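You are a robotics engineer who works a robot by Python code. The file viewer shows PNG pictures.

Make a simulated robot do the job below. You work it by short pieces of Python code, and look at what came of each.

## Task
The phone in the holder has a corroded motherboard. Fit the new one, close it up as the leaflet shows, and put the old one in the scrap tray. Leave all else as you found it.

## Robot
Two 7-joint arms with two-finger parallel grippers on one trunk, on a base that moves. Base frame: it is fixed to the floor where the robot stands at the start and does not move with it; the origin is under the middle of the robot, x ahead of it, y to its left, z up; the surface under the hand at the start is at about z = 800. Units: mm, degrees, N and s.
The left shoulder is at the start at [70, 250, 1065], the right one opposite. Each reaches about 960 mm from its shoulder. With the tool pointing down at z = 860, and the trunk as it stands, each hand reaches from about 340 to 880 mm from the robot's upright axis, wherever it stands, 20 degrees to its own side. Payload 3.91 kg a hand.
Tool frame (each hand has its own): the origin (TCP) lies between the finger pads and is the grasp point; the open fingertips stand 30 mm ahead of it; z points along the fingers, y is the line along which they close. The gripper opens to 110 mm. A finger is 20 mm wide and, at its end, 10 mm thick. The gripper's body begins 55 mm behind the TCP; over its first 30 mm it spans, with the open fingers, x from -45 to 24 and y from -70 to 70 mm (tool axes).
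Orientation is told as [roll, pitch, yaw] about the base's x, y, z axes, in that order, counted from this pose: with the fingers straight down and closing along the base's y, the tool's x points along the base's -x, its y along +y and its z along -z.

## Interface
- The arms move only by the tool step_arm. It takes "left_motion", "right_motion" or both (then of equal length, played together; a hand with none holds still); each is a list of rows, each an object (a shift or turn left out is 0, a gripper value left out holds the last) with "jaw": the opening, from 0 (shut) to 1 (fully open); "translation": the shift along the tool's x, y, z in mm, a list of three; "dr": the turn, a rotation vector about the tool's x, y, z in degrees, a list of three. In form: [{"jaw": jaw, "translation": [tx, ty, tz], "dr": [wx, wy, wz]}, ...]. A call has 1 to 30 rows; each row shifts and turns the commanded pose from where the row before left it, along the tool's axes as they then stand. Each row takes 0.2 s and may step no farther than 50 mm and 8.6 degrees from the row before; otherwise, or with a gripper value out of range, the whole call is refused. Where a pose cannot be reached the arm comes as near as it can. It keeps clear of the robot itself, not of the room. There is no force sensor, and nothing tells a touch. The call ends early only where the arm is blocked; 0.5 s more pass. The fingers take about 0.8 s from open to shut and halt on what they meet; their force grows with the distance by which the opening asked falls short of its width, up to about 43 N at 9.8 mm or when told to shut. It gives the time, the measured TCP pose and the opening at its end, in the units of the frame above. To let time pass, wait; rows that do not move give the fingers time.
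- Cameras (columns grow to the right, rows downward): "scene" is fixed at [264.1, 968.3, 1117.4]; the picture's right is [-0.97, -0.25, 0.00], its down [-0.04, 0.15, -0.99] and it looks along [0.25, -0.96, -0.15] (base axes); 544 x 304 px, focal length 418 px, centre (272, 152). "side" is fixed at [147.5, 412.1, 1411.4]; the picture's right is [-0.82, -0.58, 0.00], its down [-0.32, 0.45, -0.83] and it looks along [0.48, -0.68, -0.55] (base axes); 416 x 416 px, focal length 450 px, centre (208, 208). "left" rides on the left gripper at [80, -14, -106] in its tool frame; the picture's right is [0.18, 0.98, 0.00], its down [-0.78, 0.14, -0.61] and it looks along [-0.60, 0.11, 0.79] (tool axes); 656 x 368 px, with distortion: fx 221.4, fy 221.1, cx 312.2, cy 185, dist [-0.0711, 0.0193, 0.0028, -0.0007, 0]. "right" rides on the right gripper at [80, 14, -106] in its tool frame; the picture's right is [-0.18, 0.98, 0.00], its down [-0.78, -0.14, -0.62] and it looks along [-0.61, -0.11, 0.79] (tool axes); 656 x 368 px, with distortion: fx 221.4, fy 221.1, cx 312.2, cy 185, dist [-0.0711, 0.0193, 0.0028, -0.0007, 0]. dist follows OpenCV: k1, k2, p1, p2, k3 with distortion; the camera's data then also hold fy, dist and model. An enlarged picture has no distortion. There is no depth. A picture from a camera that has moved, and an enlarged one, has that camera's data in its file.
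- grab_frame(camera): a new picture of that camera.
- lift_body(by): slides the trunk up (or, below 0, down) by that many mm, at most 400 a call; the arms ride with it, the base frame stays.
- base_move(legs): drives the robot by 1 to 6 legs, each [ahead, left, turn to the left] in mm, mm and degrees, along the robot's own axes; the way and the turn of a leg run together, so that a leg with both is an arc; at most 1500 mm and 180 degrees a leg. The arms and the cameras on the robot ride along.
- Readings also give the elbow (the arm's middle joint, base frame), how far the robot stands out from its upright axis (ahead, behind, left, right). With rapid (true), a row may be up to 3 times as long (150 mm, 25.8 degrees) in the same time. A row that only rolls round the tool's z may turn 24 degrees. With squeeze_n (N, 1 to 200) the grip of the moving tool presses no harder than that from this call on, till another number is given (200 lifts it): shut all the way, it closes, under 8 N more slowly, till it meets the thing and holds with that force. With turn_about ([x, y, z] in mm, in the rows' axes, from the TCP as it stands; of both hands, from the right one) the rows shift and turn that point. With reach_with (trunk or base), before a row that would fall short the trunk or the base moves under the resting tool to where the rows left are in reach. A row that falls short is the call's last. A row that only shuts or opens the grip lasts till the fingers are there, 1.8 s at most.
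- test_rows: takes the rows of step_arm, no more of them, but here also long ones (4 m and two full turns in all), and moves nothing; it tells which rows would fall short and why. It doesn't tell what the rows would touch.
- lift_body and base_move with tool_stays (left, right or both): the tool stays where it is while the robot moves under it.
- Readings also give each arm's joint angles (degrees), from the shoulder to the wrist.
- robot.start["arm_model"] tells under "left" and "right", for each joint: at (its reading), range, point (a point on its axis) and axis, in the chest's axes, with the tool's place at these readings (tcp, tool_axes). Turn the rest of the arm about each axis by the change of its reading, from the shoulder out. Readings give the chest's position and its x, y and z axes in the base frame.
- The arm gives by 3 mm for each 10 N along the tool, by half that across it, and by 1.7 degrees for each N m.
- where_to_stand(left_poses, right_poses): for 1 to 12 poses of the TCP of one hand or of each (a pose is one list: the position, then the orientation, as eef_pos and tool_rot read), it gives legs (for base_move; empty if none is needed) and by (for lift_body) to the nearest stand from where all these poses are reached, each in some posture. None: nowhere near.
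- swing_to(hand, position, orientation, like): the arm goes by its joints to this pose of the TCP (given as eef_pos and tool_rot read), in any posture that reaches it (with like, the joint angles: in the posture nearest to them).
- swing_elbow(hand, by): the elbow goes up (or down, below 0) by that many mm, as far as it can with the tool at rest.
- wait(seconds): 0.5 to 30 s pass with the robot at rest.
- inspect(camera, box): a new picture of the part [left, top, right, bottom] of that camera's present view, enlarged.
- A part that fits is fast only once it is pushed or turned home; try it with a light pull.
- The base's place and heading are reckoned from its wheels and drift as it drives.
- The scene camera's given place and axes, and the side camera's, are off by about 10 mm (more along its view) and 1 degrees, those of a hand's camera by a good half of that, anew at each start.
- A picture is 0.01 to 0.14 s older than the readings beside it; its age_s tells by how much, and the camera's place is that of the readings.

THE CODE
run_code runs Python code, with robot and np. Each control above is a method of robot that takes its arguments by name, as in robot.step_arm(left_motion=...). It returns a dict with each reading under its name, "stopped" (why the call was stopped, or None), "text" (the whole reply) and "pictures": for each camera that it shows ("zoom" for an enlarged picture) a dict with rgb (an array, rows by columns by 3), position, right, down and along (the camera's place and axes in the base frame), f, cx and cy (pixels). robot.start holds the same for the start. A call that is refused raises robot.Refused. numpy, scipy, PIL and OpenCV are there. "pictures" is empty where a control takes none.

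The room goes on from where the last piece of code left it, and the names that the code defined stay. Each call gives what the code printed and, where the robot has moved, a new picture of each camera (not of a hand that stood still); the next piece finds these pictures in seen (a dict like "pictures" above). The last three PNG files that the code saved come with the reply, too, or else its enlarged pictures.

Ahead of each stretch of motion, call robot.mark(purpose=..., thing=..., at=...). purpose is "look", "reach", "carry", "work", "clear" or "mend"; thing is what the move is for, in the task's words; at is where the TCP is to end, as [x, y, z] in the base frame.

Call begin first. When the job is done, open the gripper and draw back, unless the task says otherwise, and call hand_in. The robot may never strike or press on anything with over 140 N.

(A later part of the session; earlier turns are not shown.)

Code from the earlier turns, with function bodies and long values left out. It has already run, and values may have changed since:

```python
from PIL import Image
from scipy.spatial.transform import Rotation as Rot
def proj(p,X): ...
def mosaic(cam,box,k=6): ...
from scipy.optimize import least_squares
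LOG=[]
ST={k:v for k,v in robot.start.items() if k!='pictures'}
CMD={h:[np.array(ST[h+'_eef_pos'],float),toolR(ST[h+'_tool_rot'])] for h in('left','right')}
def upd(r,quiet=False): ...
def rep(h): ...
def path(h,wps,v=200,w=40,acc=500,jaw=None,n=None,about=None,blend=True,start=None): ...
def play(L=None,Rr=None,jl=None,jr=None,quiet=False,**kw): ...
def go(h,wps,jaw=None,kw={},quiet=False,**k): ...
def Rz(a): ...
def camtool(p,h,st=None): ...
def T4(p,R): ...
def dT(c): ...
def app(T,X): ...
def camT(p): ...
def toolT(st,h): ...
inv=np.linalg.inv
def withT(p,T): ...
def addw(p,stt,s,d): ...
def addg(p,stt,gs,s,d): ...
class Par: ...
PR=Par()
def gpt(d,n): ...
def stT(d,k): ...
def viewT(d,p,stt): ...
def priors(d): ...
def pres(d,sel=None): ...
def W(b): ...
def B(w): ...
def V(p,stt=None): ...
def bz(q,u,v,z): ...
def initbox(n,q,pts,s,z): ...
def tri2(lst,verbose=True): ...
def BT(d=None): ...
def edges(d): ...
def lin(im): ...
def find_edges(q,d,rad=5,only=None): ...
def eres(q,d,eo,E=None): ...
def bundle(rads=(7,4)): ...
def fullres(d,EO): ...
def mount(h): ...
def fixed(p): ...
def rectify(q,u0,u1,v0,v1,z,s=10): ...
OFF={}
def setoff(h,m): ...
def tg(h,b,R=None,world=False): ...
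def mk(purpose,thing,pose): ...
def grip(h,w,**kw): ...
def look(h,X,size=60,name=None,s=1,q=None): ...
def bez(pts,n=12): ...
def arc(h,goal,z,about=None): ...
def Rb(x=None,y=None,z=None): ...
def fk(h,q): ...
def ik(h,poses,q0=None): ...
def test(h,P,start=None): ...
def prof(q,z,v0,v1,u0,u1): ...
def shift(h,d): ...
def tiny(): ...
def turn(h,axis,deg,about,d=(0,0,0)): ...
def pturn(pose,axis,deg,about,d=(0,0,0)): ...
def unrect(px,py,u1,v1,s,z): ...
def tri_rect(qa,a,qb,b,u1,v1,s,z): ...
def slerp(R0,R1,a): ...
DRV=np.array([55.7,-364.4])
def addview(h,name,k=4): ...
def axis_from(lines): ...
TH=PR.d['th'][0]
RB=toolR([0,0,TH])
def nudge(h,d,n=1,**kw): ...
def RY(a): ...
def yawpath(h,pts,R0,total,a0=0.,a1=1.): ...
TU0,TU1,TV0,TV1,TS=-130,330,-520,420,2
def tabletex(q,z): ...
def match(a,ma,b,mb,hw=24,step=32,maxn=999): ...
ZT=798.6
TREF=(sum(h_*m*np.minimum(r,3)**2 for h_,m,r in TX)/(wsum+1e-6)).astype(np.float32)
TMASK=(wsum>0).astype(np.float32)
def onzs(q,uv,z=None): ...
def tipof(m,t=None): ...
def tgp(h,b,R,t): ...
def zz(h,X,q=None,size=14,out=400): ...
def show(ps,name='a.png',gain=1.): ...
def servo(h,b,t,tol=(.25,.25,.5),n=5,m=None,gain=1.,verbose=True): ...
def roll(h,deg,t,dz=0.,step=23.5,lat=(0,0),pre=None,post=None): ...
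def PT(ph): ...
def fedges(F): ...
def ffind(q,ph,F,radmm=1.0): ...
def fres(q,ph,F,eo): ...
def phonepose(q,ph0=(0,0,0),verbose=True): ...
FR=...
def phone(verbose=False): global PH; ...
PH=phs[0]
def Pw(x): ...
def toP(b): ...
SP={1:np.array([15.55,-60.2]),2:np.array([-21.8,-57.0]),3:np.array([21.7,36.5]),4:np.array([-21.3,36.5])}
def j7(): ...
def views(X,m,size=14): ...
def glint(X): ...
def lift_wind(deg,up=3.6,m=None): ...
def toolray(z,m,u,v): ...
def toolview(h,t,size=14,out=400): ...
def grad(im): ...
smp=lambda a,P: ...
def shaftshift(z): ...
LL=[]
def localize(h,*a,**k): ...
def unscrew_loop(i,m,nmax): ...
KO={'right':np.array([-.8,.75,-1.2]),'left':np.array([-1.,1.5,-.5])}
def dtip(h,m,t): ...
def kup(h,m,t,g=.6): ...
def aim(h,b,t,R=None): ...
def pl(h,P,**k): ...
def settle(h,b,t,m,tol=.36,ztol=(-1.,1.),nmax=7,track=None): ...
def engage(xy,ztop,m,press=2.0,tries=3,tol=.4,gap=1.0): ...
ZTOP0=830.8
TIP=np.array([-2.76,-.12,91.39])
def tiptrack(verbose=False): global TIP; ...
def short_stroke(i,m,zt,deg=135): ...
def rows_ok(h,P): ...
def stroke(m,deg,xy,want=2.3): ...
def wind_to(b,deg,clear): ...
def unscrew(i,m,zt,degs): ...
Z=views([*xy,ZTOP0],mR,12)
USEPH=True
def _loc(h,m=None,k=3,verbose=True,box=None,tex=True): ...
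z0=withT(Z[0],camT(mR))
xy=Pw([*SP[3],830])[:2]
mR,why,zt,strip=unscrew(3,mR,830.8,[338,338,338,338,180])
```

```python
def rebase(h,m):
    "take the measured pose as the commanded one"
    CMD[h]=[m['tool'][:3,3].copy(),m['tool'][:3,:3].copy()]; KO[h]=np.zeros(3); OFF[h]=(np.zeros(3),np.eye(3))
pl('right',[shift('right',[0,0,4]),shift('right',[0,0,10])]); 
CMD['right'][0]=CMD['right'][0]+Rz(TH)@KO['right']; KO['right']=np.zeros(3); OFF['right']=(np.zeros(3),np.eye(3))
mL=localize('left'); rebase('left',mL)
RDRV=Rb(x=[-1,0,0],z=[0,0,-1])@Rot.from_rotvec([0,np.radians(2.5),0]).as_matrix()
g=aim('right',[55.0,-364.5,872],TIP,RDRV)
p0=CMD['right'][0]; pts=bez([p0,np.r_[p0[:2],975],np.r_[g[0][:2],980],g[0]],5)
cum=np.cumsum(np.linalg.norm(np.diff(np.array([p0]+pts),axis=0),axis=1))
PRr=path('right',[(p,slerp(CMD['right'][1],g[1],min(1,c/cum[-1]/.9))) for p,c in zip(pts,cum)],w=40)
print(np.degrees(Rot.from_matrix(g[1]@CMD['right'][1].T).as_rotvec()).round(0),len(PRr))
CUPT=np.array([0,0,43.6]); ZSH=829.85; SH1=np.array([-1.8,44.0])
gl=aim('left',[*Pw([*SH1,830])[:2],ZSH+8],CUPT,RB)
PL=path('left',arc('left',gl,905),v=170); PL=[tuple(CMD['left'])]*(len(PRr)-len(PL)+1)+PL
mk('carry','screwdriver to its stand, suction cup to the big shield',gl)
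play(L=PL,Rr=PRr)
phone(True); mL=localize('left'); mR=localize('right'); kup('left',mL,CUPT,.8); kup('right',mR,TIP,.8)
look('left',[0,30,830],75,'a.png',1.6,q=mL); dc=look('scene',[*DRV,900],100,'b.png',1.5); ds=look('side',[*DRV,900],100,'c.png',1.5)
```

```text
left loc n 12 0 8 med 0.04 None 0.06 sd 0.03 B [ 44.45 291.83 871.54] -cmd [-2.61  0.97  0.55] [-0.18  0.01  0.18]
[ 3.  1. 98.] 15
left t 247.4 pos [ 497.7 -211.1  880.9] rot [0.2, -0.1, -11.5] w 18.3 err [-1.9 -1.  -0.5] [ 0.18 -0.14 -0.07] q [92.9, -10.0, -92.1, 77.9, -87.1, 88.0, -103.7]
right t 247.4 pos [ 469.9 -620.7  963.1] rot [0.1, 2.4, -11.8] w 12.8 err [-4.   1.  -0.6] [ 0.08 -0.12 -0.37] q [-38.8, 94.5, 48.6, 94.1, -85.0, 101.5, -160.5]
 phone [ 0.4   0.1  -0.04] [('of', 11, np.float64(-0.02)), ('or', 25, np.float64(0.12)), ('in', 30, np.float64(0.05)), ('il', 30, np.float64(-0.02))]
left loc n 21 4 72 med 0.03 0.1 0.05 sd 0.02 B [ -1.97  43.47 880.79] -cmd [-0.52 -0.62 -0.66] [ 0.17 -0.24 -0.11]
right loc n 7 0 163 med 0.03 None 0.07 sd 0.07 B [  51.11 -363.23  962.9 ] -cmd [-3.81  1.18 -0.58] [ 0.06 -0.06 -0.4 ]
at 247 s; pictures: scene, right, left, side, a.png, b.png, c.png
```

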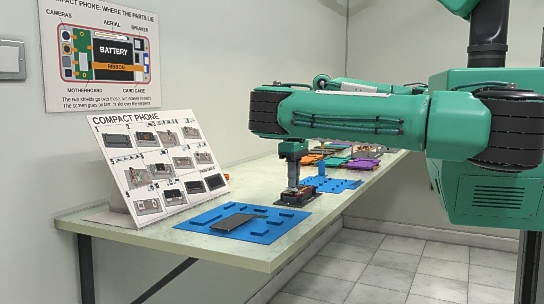

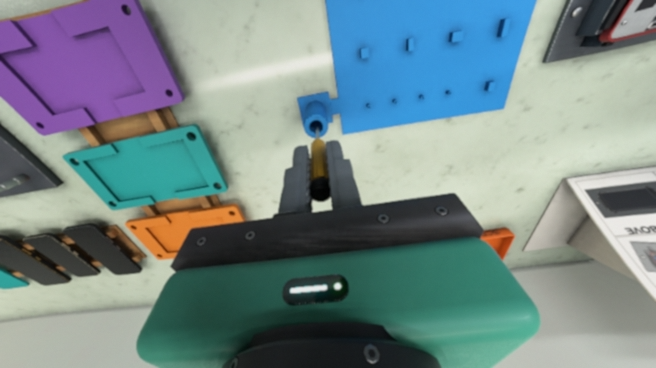

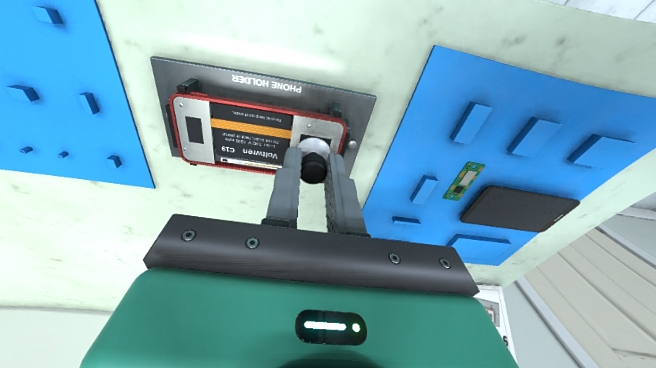

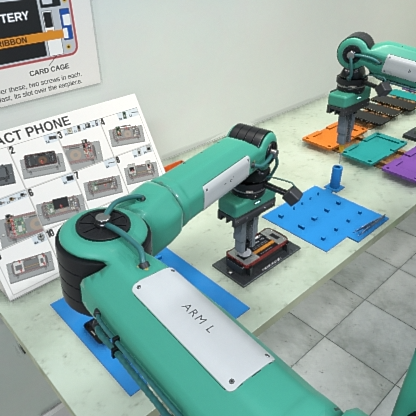

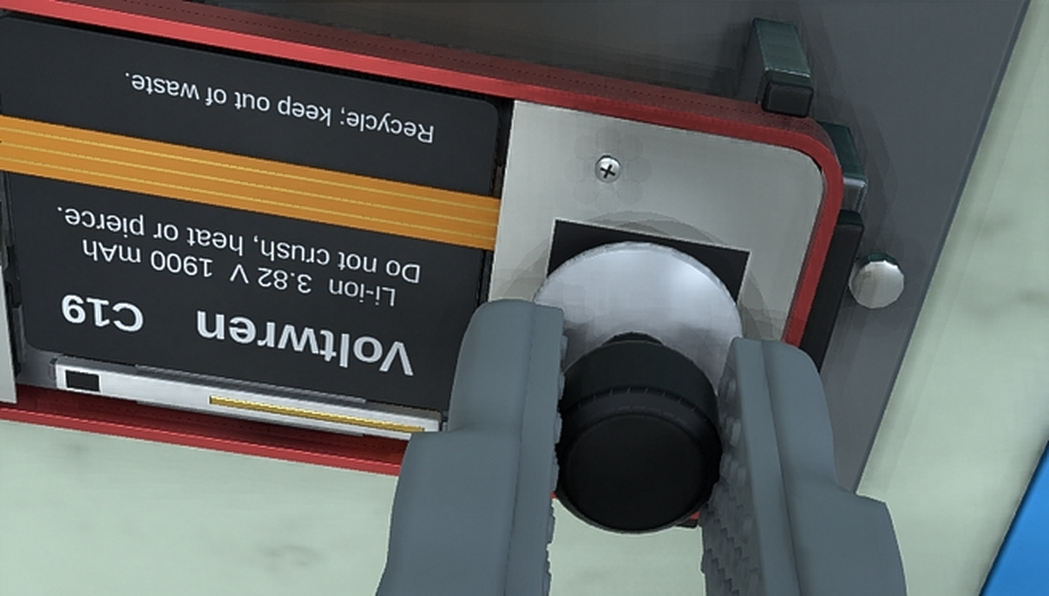

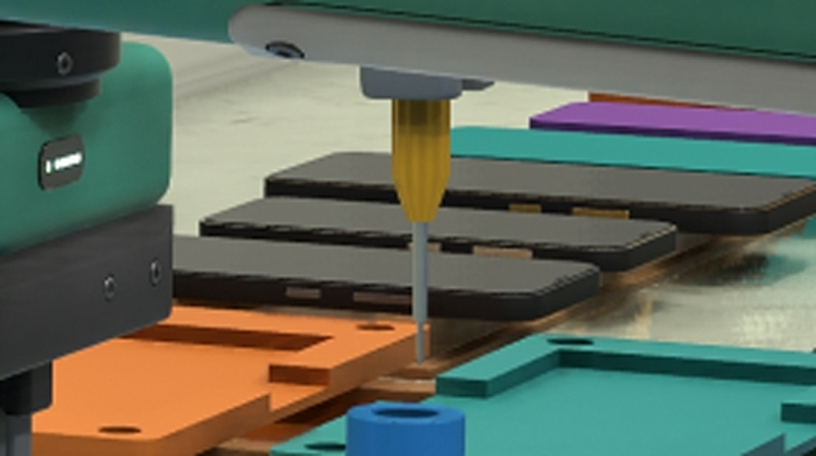

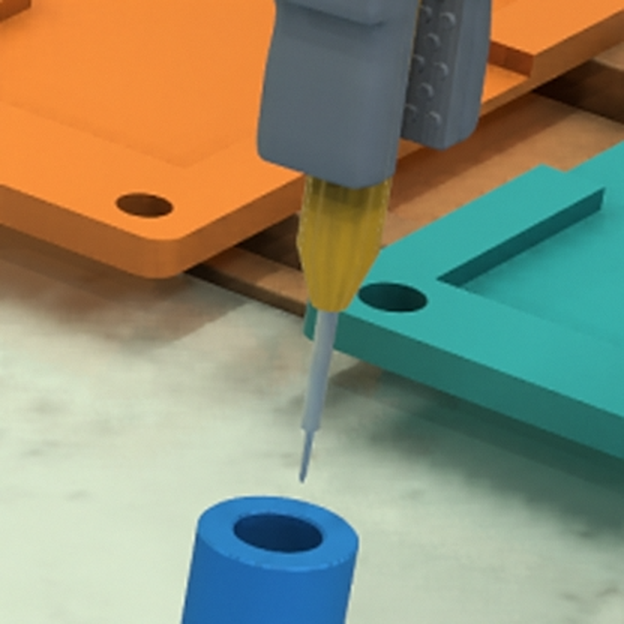

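```python
def rows_of(h,poses,jaw=None,start=None,ret=False):
    p0,R0=start or CMD[h]; rows=[]; act=[]
    for k,(p,R) in enumerate(poses):
        t=np.round(R0.T@(p-p0),1); w=np.round(np.degrees(Rot.from_matrix(R0.T@R).as_rotvec()),1)
        if np.linalg.norm(w)>8.55: w[:2]=0
        row={'translation':[float(a) for a in t],'dr':[float(a) for a in w]}
        j=jaw[k] if isinstance(jaw,(list,tuple)) else jaw
        if j is not None: row['jaw']=float(np.clip(j/110.,0,1))
        rows.append(row); p0,R0=p0+R0@t,R0@Rot.from_rotvec(w,degrees=True).as_matrix(); act.append((p0,R0))
    return (rows,act) if ret else rows
def play(L=None,Rr=None,jl=None,jr=None,quiet=False,**kw):
    tr={h:x for h,x in(('left',L),('right',Rr)) if x}; js={'left':jl,'right':jr}
    N=max(len(x) for x in tr.values()); rows={}
    for h in tr:
        tr[h]=list(tr[h])+[tr[h][-1]]*(N-len(tr[h])); j=js[h]
        if isinstance(j,(list,tuple)): j=list(j)+[j[-1]]*(N-len(j))
        rows[h],tr[h]=rows_of(h,tr[h],j,ret=True)
    for k in range(0,N,30):
        r=robot.step_arm(**{h+'_motion':rows[h][k:k+30] for h in tr},**kw)
        for h in tr: CMD[h]=list(tr[h][min(k+30,N)-1])
        upd(r)
        if r.get('stopped') or 'short' in r['text']: print(r['text']); break
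    if not quiet:
        for h in tr: rep(h)
    return r
rebase('right',mR)
sh=Pw([*SH1,830])[:2]
mk('work','big shield',aim('left',[*sh,ZSH],CUPT))
pl('left',path('left',[aim('left',[*sh,ZSH+1.5],CUPT,RB),aim('left',[*sh,ZSH-2.8],CUPT,RB)],v=15))
mL=localize('left'); print(B(app(mL['tool'],CUPT)).round(2)); phone(); SH1_IN=inv(PT(PH))@mL['tool']
pl('left',path('left',[aim('left',[*sh,ZSH+4],CUPT)],v=10))
mL=localize('left'); print(B(app(mL['tool'],CUPT)).round(2))
look('left',[-10,40,830],50,'a.png',1.6,q=mL); look('scene',[0,40,832],40,'b.png',2);
```

```text
left loc n 22 4 66 med 0.03 0.11 0.06 sd 0.02 B [ -1.72  44.35 873.39] -cmd [-0.57 -0.15  2.24] [ 0.22 -0.34 -0.14]
[ -1.46  44.54 829.79]
left loc n 21 2 67 med 0.03 0.31 0.06 sd 0.02 B [ -1.61  44.   875.97] -cmd [-0.46 -0.49 -1.98] [ 0.33 -0.18 -0.12]
[ -1.47  44.28 832.37]
at 250 s; pictures: scene, left, side, a.png, b.png
```

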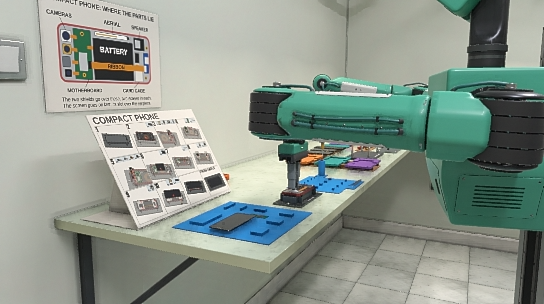

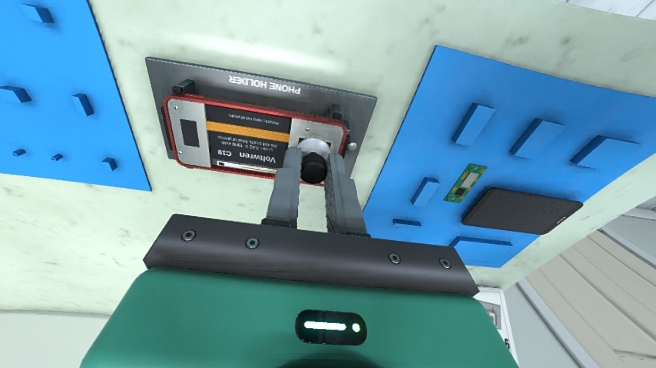

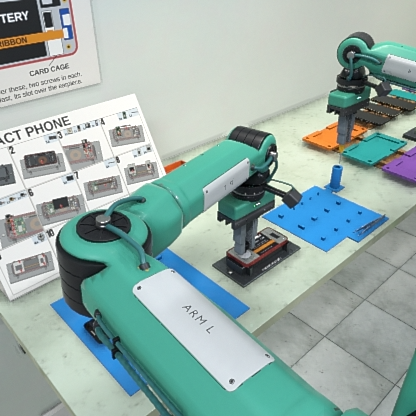

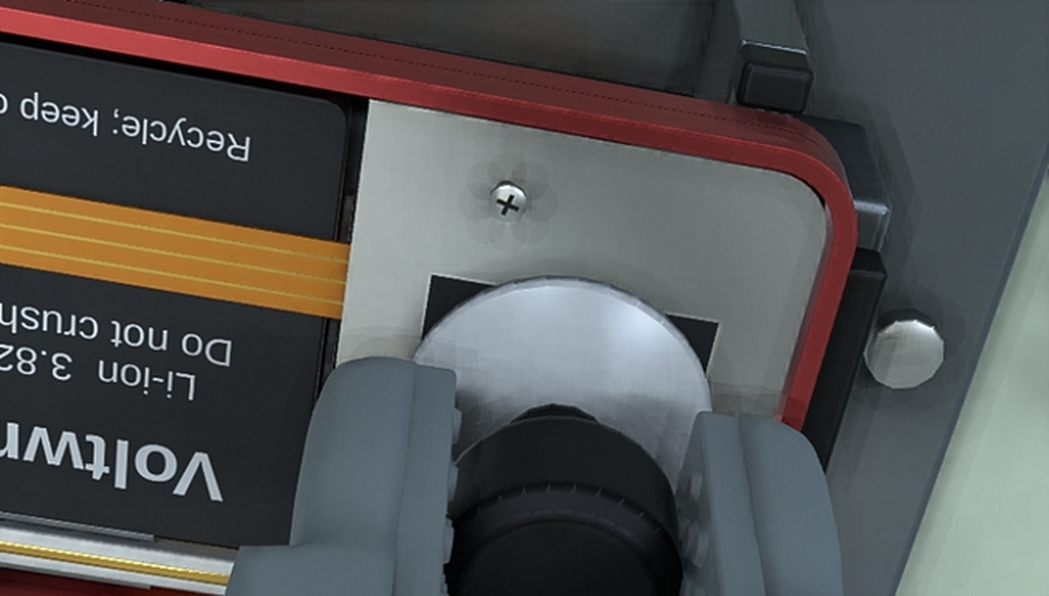

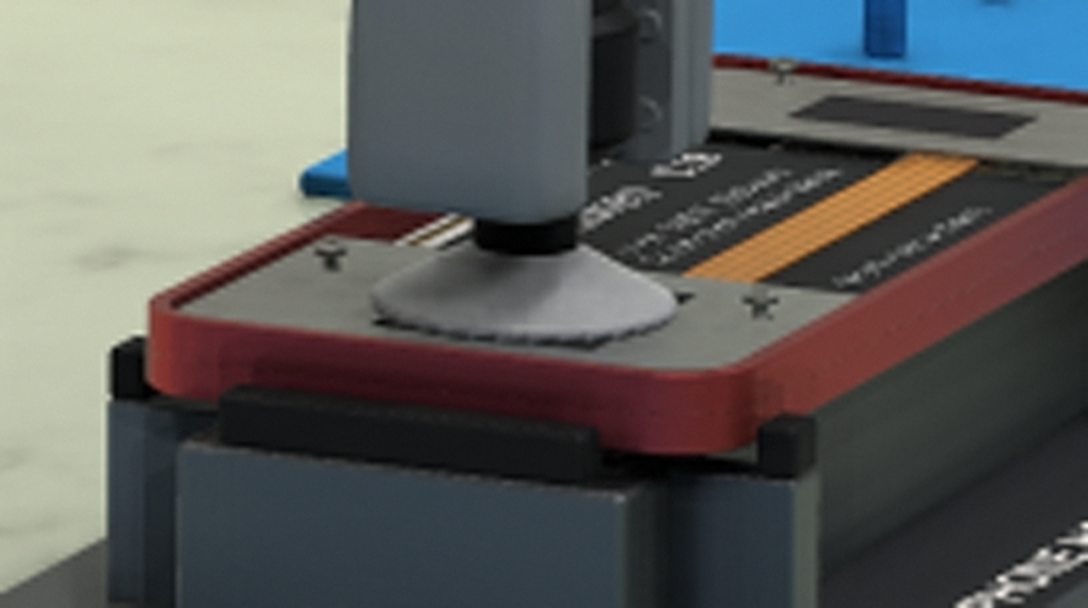

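```python
k=1/1.5
tube=B(tri2([(ds,277*k,532*k),(dc,407*k,412*k)])); t=B(tri2([(ds,303*k,483*k),(dc,421*k,363*k)]))
X,d=axis_from([(ds,(303*k,483*k),(343*k,200*k)),(dc,(421*k,362*k),(421*k,100*k))]); d=d*np.sign(d[2]); print((Rz(-TH)@d).round(3),tipof(mR).round(2))
Rfix=Rot.from_rotvec(np.cross(d,[0,0,1])).as_matrix()@CMD['right'][1]
TUBE=tube[:2]
a=aim('right',[*TUBE,862],TIP,Rfix); b=aim('right',[*TUBE,835],TIP,Rfix)
mk('carry','screwdriver into its stand',b)
play(L=path('left',[aim('left',[*sh,ZSH-2.],CUPT)],v=10),Rr=path('right',[a,b],v=50,acc=120),quiet=True)
mR=localize('right'); print(tipof(mR).round(2),TUBE.round(2)); kup('right',mR,TIP,.8)
look('side',[*DRV,870],70,'c.png',1.2);
```

```text
B [  54.76 -364.37  860.68] miss [0.09, 0.09]
B [  50.97 -362.73  871.94] miss [0.17, 0.17]
[0.005 0.05  0.999] [  51.29 -363.23  871.42]
right loc n 8 0 145 med 0.04 None 0.07 sd 0.06 B [  54.02 -368.71  926.33] -cmd [-0.1   0.26  0.01] [-0.31  0.06 -0.  ]
[  54.45 -364.57  834.95] [  54.76 -364.37]
at 251 s; pictures: scene, right, side, c.png
```

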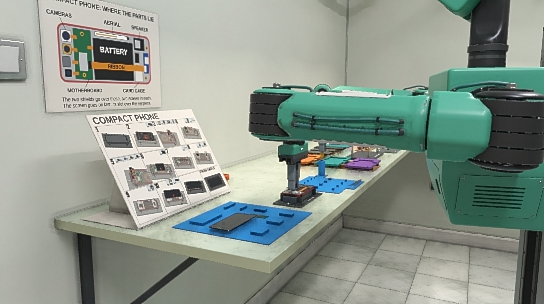

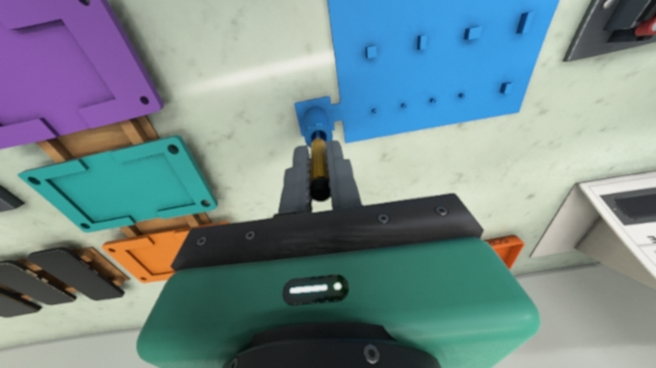

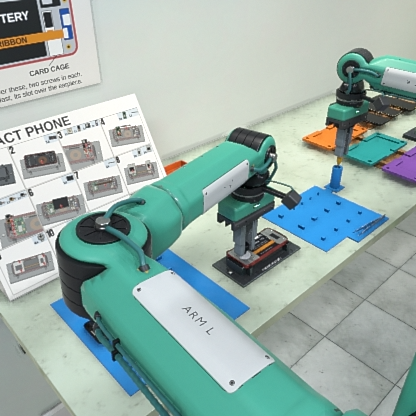

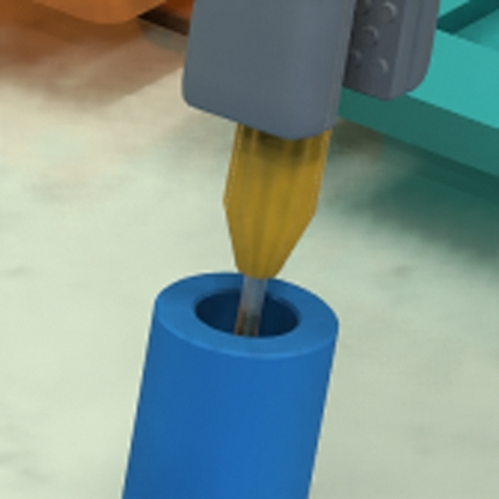

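```python
a=aim('right',[*TUBE,831],TIP,RDRV); b=aim('right',[*TUBE,803.2],TIP,RDRV)
pl('right',path('right',[a,b],v=30,w=8,acc=100,about=TIP))
mR=localize('right'); print(tipof(mR).round(2),TUBE.round(2))
if np.hypot(*(tipof(mR)[:2]-TUBE))<1.5 and tipof(mR)[2]<805:
    mk('clear','screwdriver',shift('right',[0,0,60])); grip('right',30)
look('side',[*DRV,880],90,'c.png',1.2); look('scene',[*DRV,880],90,'b.png',1.2);
```

```text
right loc n 8 0 105 med 0.03 None 0.07 sd 0.05 B [  54.64 -364.53  894.91] -cmd [-0.23 -0.41  0.18] [-0.08  0.28  0.03]
[  54.23 -364.79  803.43] [  54.76 -364.37]
right t 253.8 pos [ 474.6 -621.2  895.4] rot [0.0, 2.8, -11.4] w 30.2 err [0.8 0.2 0.5] [0.08 0.26 0.03] q [-45.6, 94.1, 46.4, 94.4, -86.4, 93.1, -161.3]
at 254 s; pictures: scene, right, side, c.png, b.png
```

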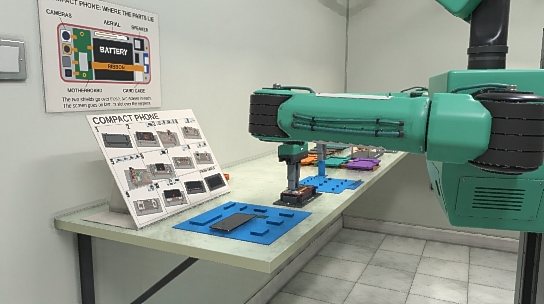

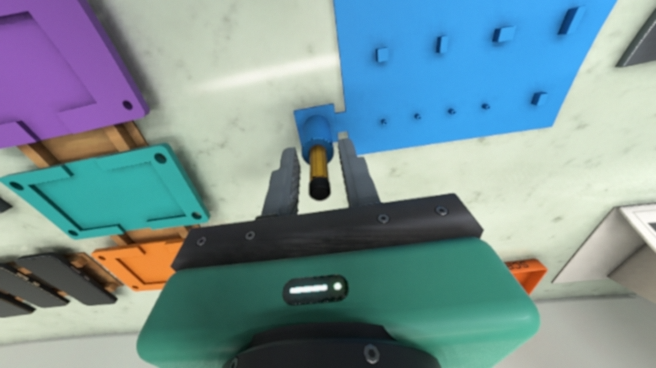

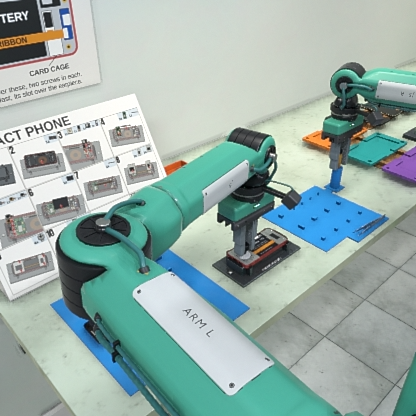

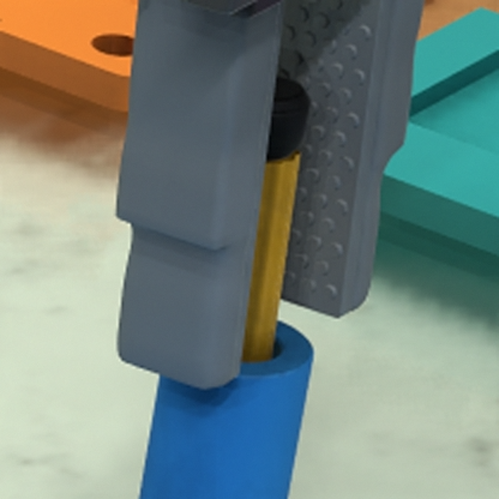

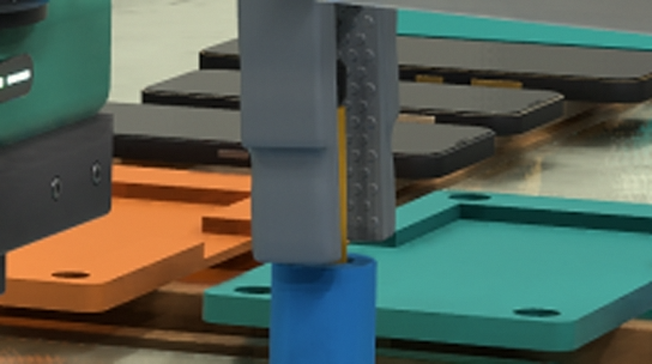

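```python
def holdpose(al,vtip,zc=822.,u=None,side=1):
    "side 1: comes from -v"
    a=np.radians(al); d=np.array([0,side*np.sin(a),-np.cos(a)]); R=Rb(y=[side,0,0],z=d)
    tipc=np.array([Pw([0,vtip,830])[0] if u is None else u,vtip,zc+10*np.sin(a)]); return tipc-30*d,R,d
def curve(h,pts,Rs,v=200,w=40,acc=500):
    "rounded path through bench-world points, turning between the given (fraction,R) keys"
    p0,R0=CMD[h]; P=bez([p0]+pts,6); Q=[]; prev=p0
    for p in P:
        n=max(1,int(np.linalg.norm(p-prev)/12)); Q+=[prev+(p-prev)*(k+1)/n for k in range(n)]; prev=p
    cum=np.cumsum(np.linalg.norm(np.diff(np.array([p0]+Q),axis=0),axis=1)); f=cum/cum[-1]; keys=[(0,R0)]+list(Rs)
    def Rat(x):
        for (a,Ra),(b,Rb_) in zip(keys,keys[1:]):
            if x<=b: return slerp(Ra,Rb_,(x-a)/(b-a))
        return keys[-1][1]
    return path(h,[(p,Rat(x)) for p,x in zip(Q,f)],v=v,w=w,acc=acc)
def preview(h,P,every=3):
    test(h,P)
    for (q,e),p in list(zip(ik(h,P),P))[::every]: print(q.round(0),round(e,1),B(p[0]).round(0),B(fk(h,q)[1][[3,5]]).round(0).tolist())
tcp,RH2,d2=holdpose(56,20)
pre=aim('right',tcp-22*d2,np.zeros(3),RH2); p0=CMD['right'][0]
P=curve('right',[p0+[0,0,85],W(tcp-120*d2+[0,0,25]),pre[0]],[(.14,CMD['right'][1]),(.8,RH2)])
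preview('right',P)
mk('reach','phone frame, to hold it down',pre)
play(Rr=P,jr=[30]*4+[82],squeeze_n=35)
mR=localize('right'); kup('right',mR,np.zeros(3),.8)
tiny()
```

```text
every row is in reach
[ -45.   95.   47.   94.  -86.   94. -162.] 0.0 [  55. -364.  904.] [[-294.0, -462.0, 1085.0], [63.0, -364.0, 1094.0]]
[ -41.   98.   50.   91.  -76.  103. -151.] 0.0 [  49. -337.  974.] [[-281.0, -456.0, 1107.0], [71.0, -355.0, 1162.0]]
[ -44.  100.   49.   94.  -61.   98. -127.] 0.0 [  36. -272.  965.] [[-273.0, -452.0, 1111.0], [76.0, -331.0, 1142.0]]
[ -46.   99.   48.   99.  -49.   88. -106.] 0.0 [  22. -207.  955.] [[-277.0, -455.0, 1103.0], [63.0, -307.0, 1111.0]]
[-48.  96.  47. 107. -42.  73. -86.] 0.0 [   8. -141.  945.] [[-288.0, -460.0, 1088.0], [34.0, -277.0, 1075.0]]
[-53.  96.  44. 115. -37.  51. -73.] 0.0 [  1. -78. 913.] [[-287.0, -460.0, 1082.0], [1.0, -235.0, 1019.0]]
[-63. 105.  43. 117. -32.  37. -80.] 0.0 [  1. -23. 859.] [[-232.0, -435.0, 1101.0], [1.0, -180.0, 966.0]]
right t 258.1 pos [ 487.6 -276.9  858.6] rot [-0.3, 56.0, -101.6] w 81.8 err [-0.7 -0.6 -0.7] [0.07 0.12 0.06] q [-54.7, 107.4, 32.4, 117.3, -25.6, 34.4, -86.0]
right loc n 7 3 46 med 0.07 0.11 0.09 sd 0.11 B [  1.34 -24.26 858.34] -cmd [ 0.74 -1.31 -0.99] [ 0.12  0.08 -0.03]
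at 258 s; pictures: scene, right, side, t.png
```

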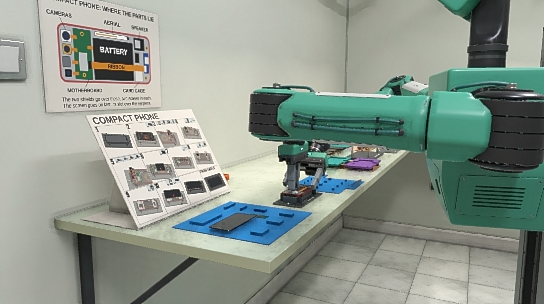

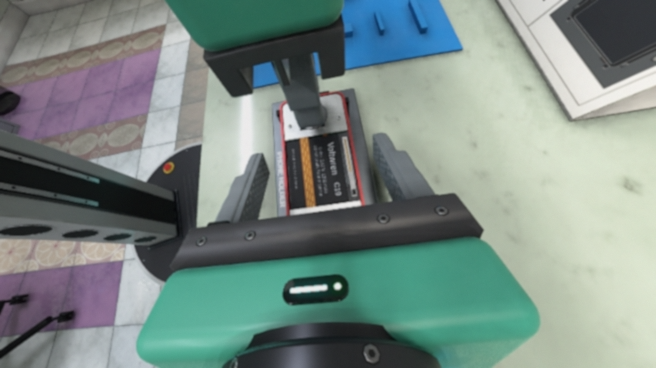

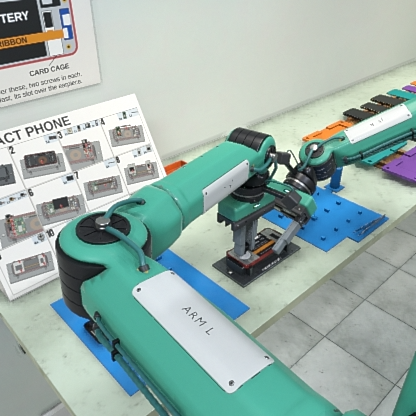

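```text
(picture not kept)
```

```python
Z3=np.zeros(3)
pl('right',path('right',[aim('right',tcp,Z3,RH2)],v=50,acc=150),jr=70)
grip('right',0,quiet=True); print(ST['right_width'])
mk('work','big shield',aim('left',[*sh,ZSH+5],CUPT))
play(L=path('left',[aim('left',[*sh,ZSH+2.],CUPT)],v=10),Rr=path('right',[shift('right',[0,0,-5])],v=15),quiet=True)
USEPH=False
for k in range(3):
    mL=localize('left',verbose=False); c=B(app(mL['tool'],CUPT)); lag=-dtip('left',mL,CUPT)[2]+KO['left'][2]; print(c.round(2),'lag',lag.round(2))
    if c[2]>ZSH+1.5 or k==2: break
    nudge('left',[0,0,1.6])
look('left',[-10,40,830],50,'a.png',1.6,q=mL); look('scene',[0,40,832],40,'b.png',2);
```

```text
58.5
[ -1.51  44.56 829.95] lag 1.87
[ -1.29  44.9  832.43] lag 1.0
at 261 s; pictures: scene, right, side, a.png, b.png
```

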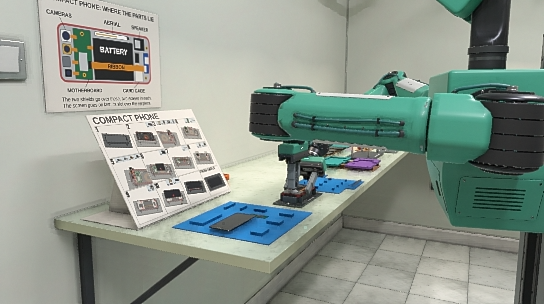

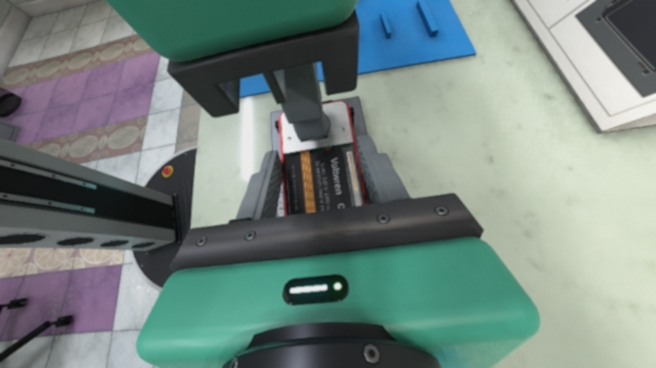

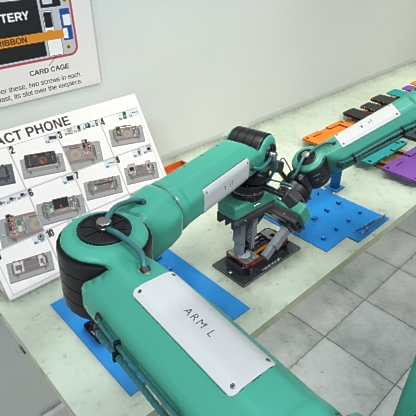

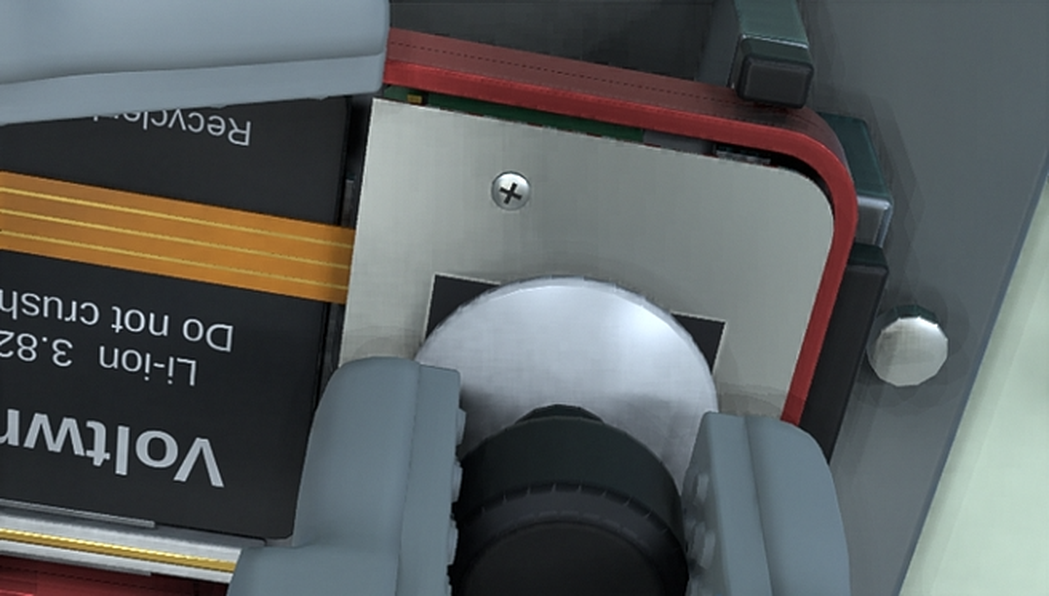

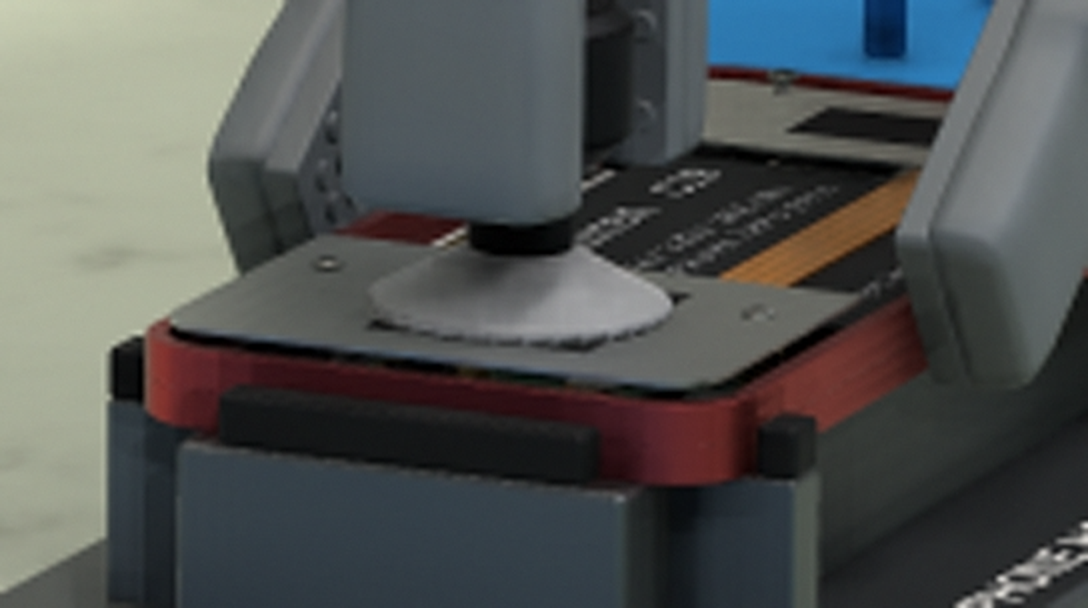

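```python
play(L=path('left',[shift('left',[0,0,8])],v=12),Rr=path('right',[shift('right',[0,0,4])],n=2,v=10)+[shift('right',[0,0,5])]*2,jr=[0,0,80,80],quiet=True)
REST1=np.array([-40-1.9,256.])
g=aim('left',[*REST1,809.3+7],CUPT)
mk('carry','big shield',g)
p0=CMD['left'][0]
pl('left',curve('left',[p0+[0,0,14],W([*REST1,895]),g[0]],[(1,g[1])],v=130,acc=200))
USEPH=True; phone(True); mL=localize('left'); kup('left',mL,CUPT,.8); print(B(app(mL['tool'],CUPT)).round(2))
mR=localize('right'); q=withT(mosaic('right',[265,85,385,205]),camT(mR)); qs=fixed(mosaic('side',[222,222,296,280]))
IN1=dict(R=q,side=qs,PH=PH.copy())
look('scene',[*REST1,815],36,'a.png',1.6)
Image.fromarray(np.clip(np.concatenate([rectify(q,-31,31,10,70,827.5,13),rectify(qs,-31,31,10,70,827.5,13)],1)*1.4,0,255).astype(np.uint8)).save('b.png')
```

```text
phone [ 0.33 -0.02 -0.01] [('of', 29, np.float64(0.0)), ('or', 17, np.float64(0.07)), ('in', 14, np.float64(0.04)), ('il', 19, np.float64(-0.04))]
left loc n 9 3 61 med 0.04 0.05 0.06 sd 0.03 B [-41.13 257.11 860.08] -cmd [ 0.52  0.71 -0.38] [ 0.28 -0.11 -0.15]
[-41.04 257.35 816.48]
right loc n 9 3 37 med 0.09 0.08 0.13 sd 0.07 B [  1.97  -5.48 847.98] -cmd [ 2.08 -1.68  0.13] [-0.01  0.22  0.18]
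at 266 s; pictures: scene, right, left, side, a.png, b.png
```

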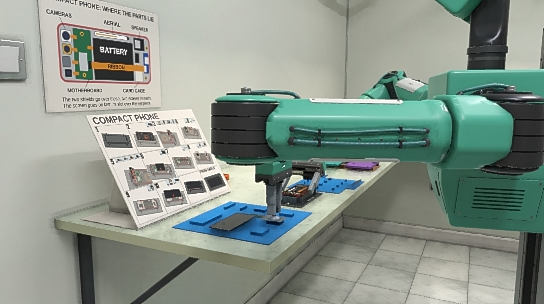

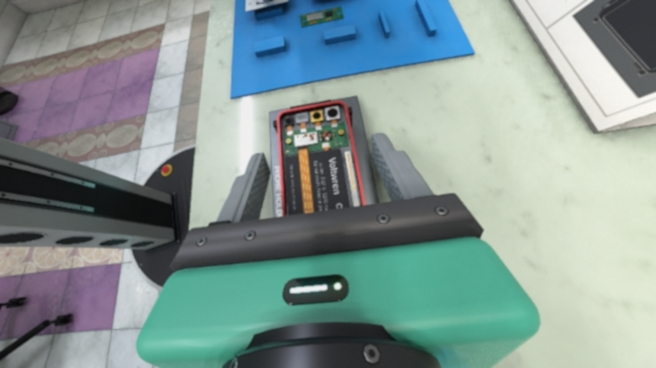

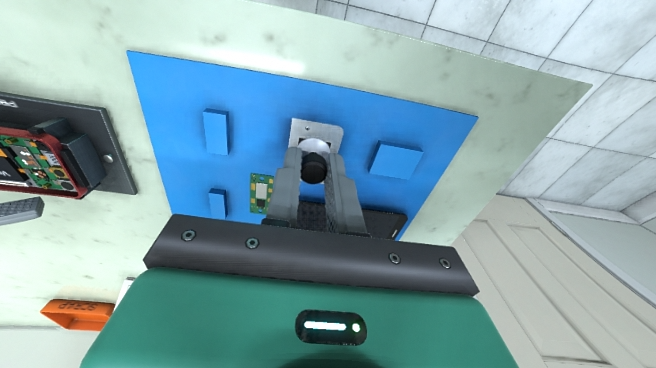

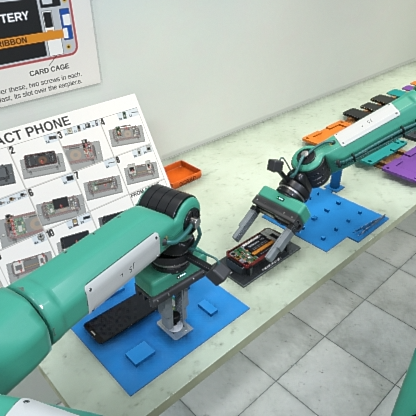

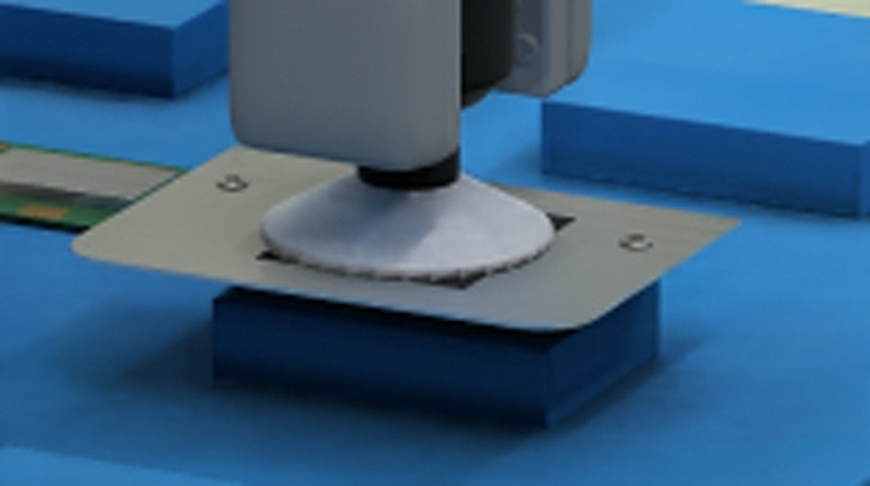

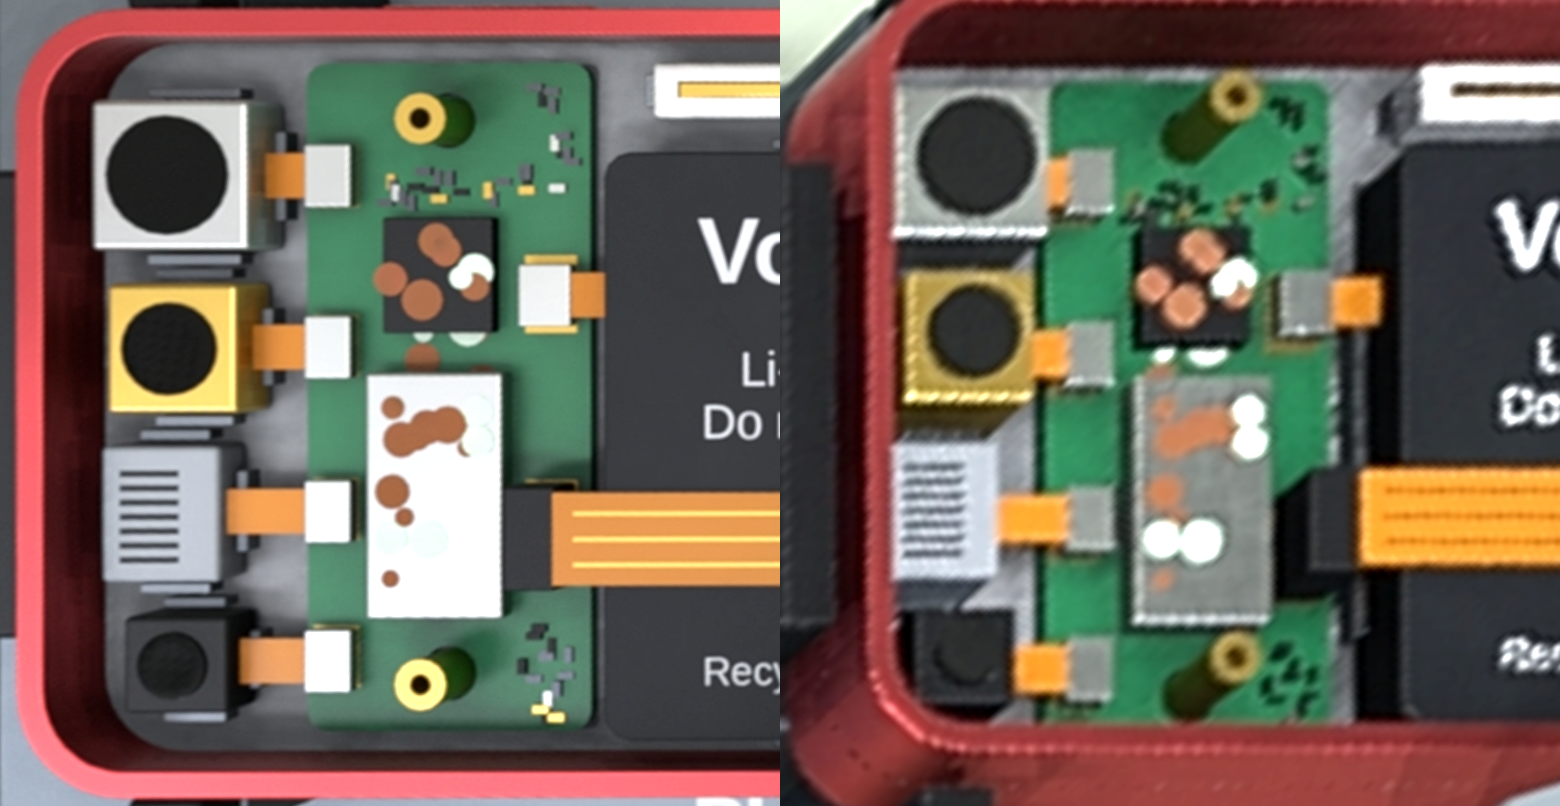

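```python
def peel(h,xy,z,press=5.5,deg=13,sg=1,up=14):
    "cup flat at xy; press, then tip about the lip's edge on the -v (sg 1) or +v side"
    base=aim(h,[*xy,z-press],CUPT); ab=[0,-14*sg,43.6]
    P=path(h,[base],v=20)+path(h,[pturn(base,[1,0,0],deg*sg,ab,[0,0,press*.45])],w=12,about=ab,start=base)
    pl(h,P)
pl('left',path('left',[aim('left',[*REST1,809.7-1.],CUPT,RB)],v=15))
mL=localize('left'); c=B(app(mL['tool'],CUPT)); print(c.round(2)); SH1_REST=c.copy()
mk('work','suction cup, peel off',CMD['left'])
peel('left',REST1,809.7)
look('scene',[*REST1,815],36,'a.png',1.6); look('side',[*REST1,815],70,'b.png',1.2);
```

```text
left loc n 9 2 56 med 0.03 0.04 0.06 sd 0.03 B [-41.85 256.27 853.56] -cmd [0.5  0.97 0.9 ] [ 0.37 -0.16 -0.11]
[-41.72 256.58 809.96]
at 269 s; pictures: scene, left, side, a.png, b.png
```

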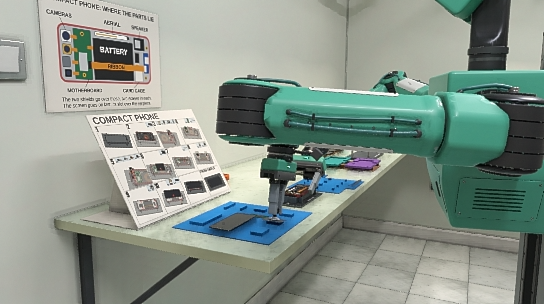

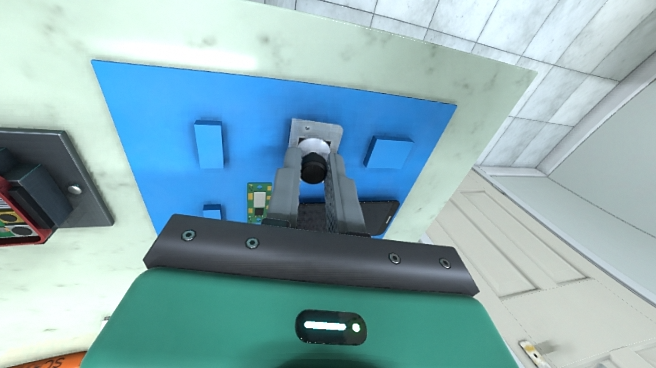

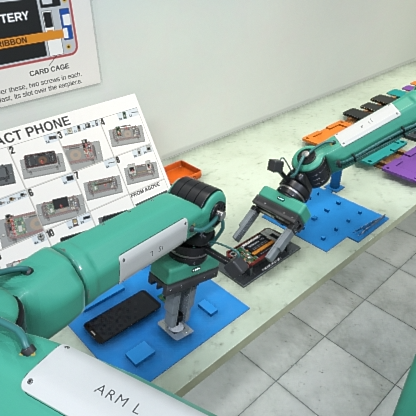

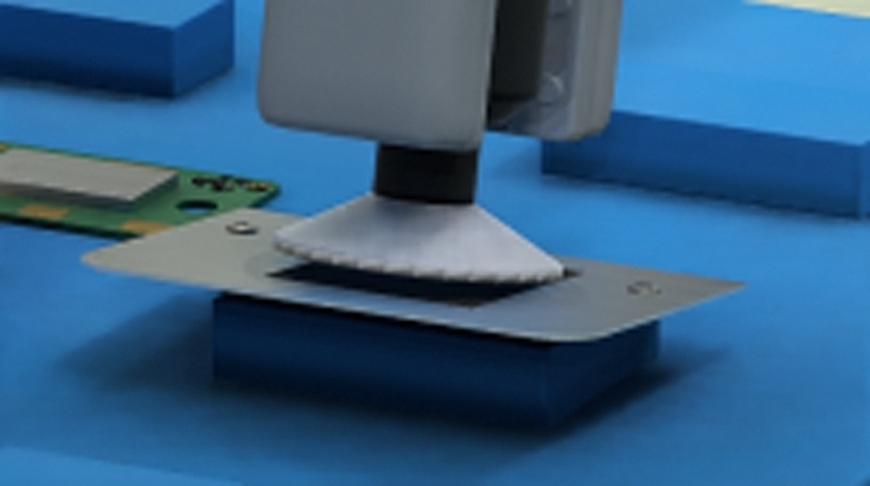

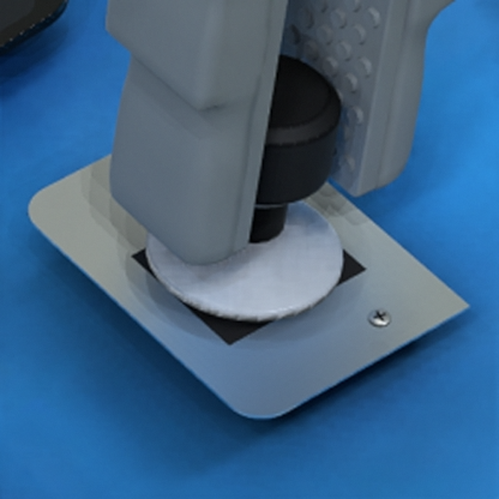

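```python
def planefit(obs):
    "obs: list of lists of (picture,u,v): points on a plate; returns its normal in bench axes"
    P=np.array([B(tri2(o,False)) for o in obs]); n=np.linalg.svd(P-P.mean(0))[2][-1]; return P,n*np.sign(n[2])
mL=localize('left'); print(B(app(mL['tool'],CUPT)).round(2),dtip('left',mL,CUPT).round(2),KO['left'].round(2))
flat=aim('left',[*REST1,809.9-5.5],CUPT,RB); ab=[0,-14,43.6]
mk('mend','suction cup, peel off',flat)
pl('left',path('left',[pturn(flat,[1,0,0],4,ab)],w=8,v=10,about=ab))
mL=localize('left'); print(B(app(mL['tool'],CUPT)).round(2),dtip('left',mL,CUPT).round(2))
look('scene',[*REST1,815],36,'a.png',1.6); 
```

```text
left loc n 8 2 8 med 0.03 0.14 0.03 sd 0.05 B [-41.26 246.22 856.1 ] -cmd [1.09 1.07 3.41] [-0.13  0.2  -0.33]
[-41.34 255.95 813.6 ] [1.   0.98 3.38] [ 0.43  0.66 -0.41]
left loc n 8 2 44 med 0.04 0.06 0.06 sd 0.03 B [-41.4  252.85 854.36] -cmd [0.94 0.57 5.06] [ 0.47 -0.11 -0.44]
[-41.29 256.27 810.89] [1.05 0.93 5.09]
at 270 s; pictures: scene, left, side, a.png
```

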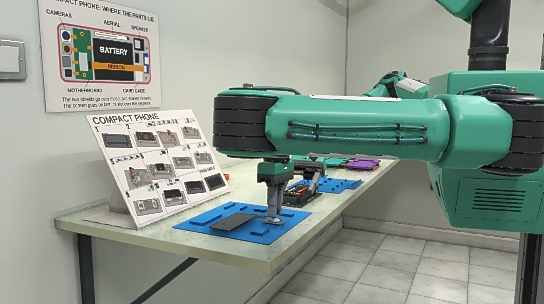

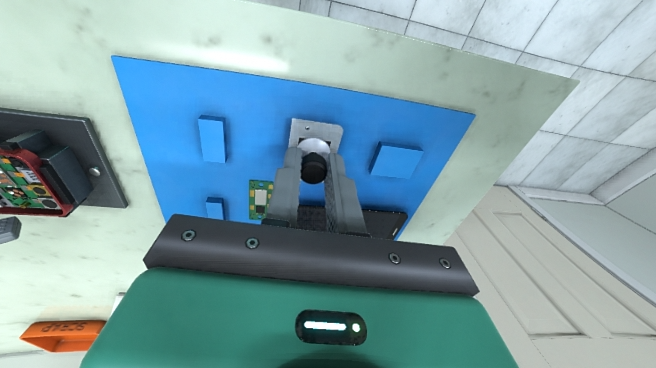

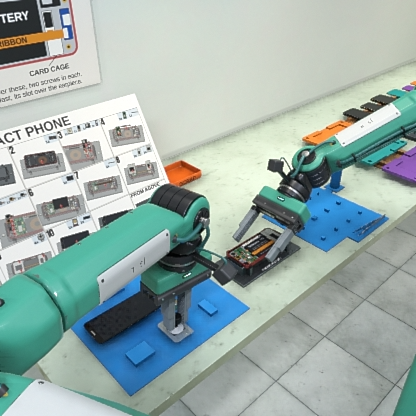

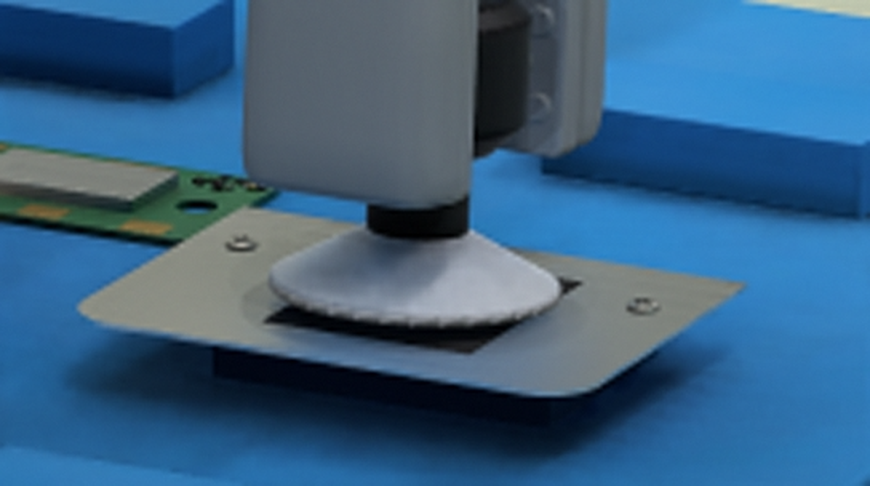

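```python
flat=aim('left',[*REST1,809.9-7.5],CUPT,RB)
pl('left',[pturn(flat,[1,0,0],4,ab),pturn(flat,[1,0,0],4,ab),pturn(flat,[1,0,0],8,ab),pturn(flat,[1,0,0],13,ab)])
mL=localize('left'); print(B(app(mL['tool'],CUPT)).round(2),dtip('left',mL,CUPT).round(2))
look('scene',[*REST1,815],36,'a.png',1.6); 
```

```text
left loc n 8 2 27 med 0.04 0.11 0.06 sd 0.05 B [-41.46 246.08 855.71] -cmd [0.89 0.92 7.28] [ 0.12 -0.26 -0.27]
[-41.21 256.   813.25] [1.13 1.01 7.3 ]
at 272 s; pictures: scene, left, side, a.png
```

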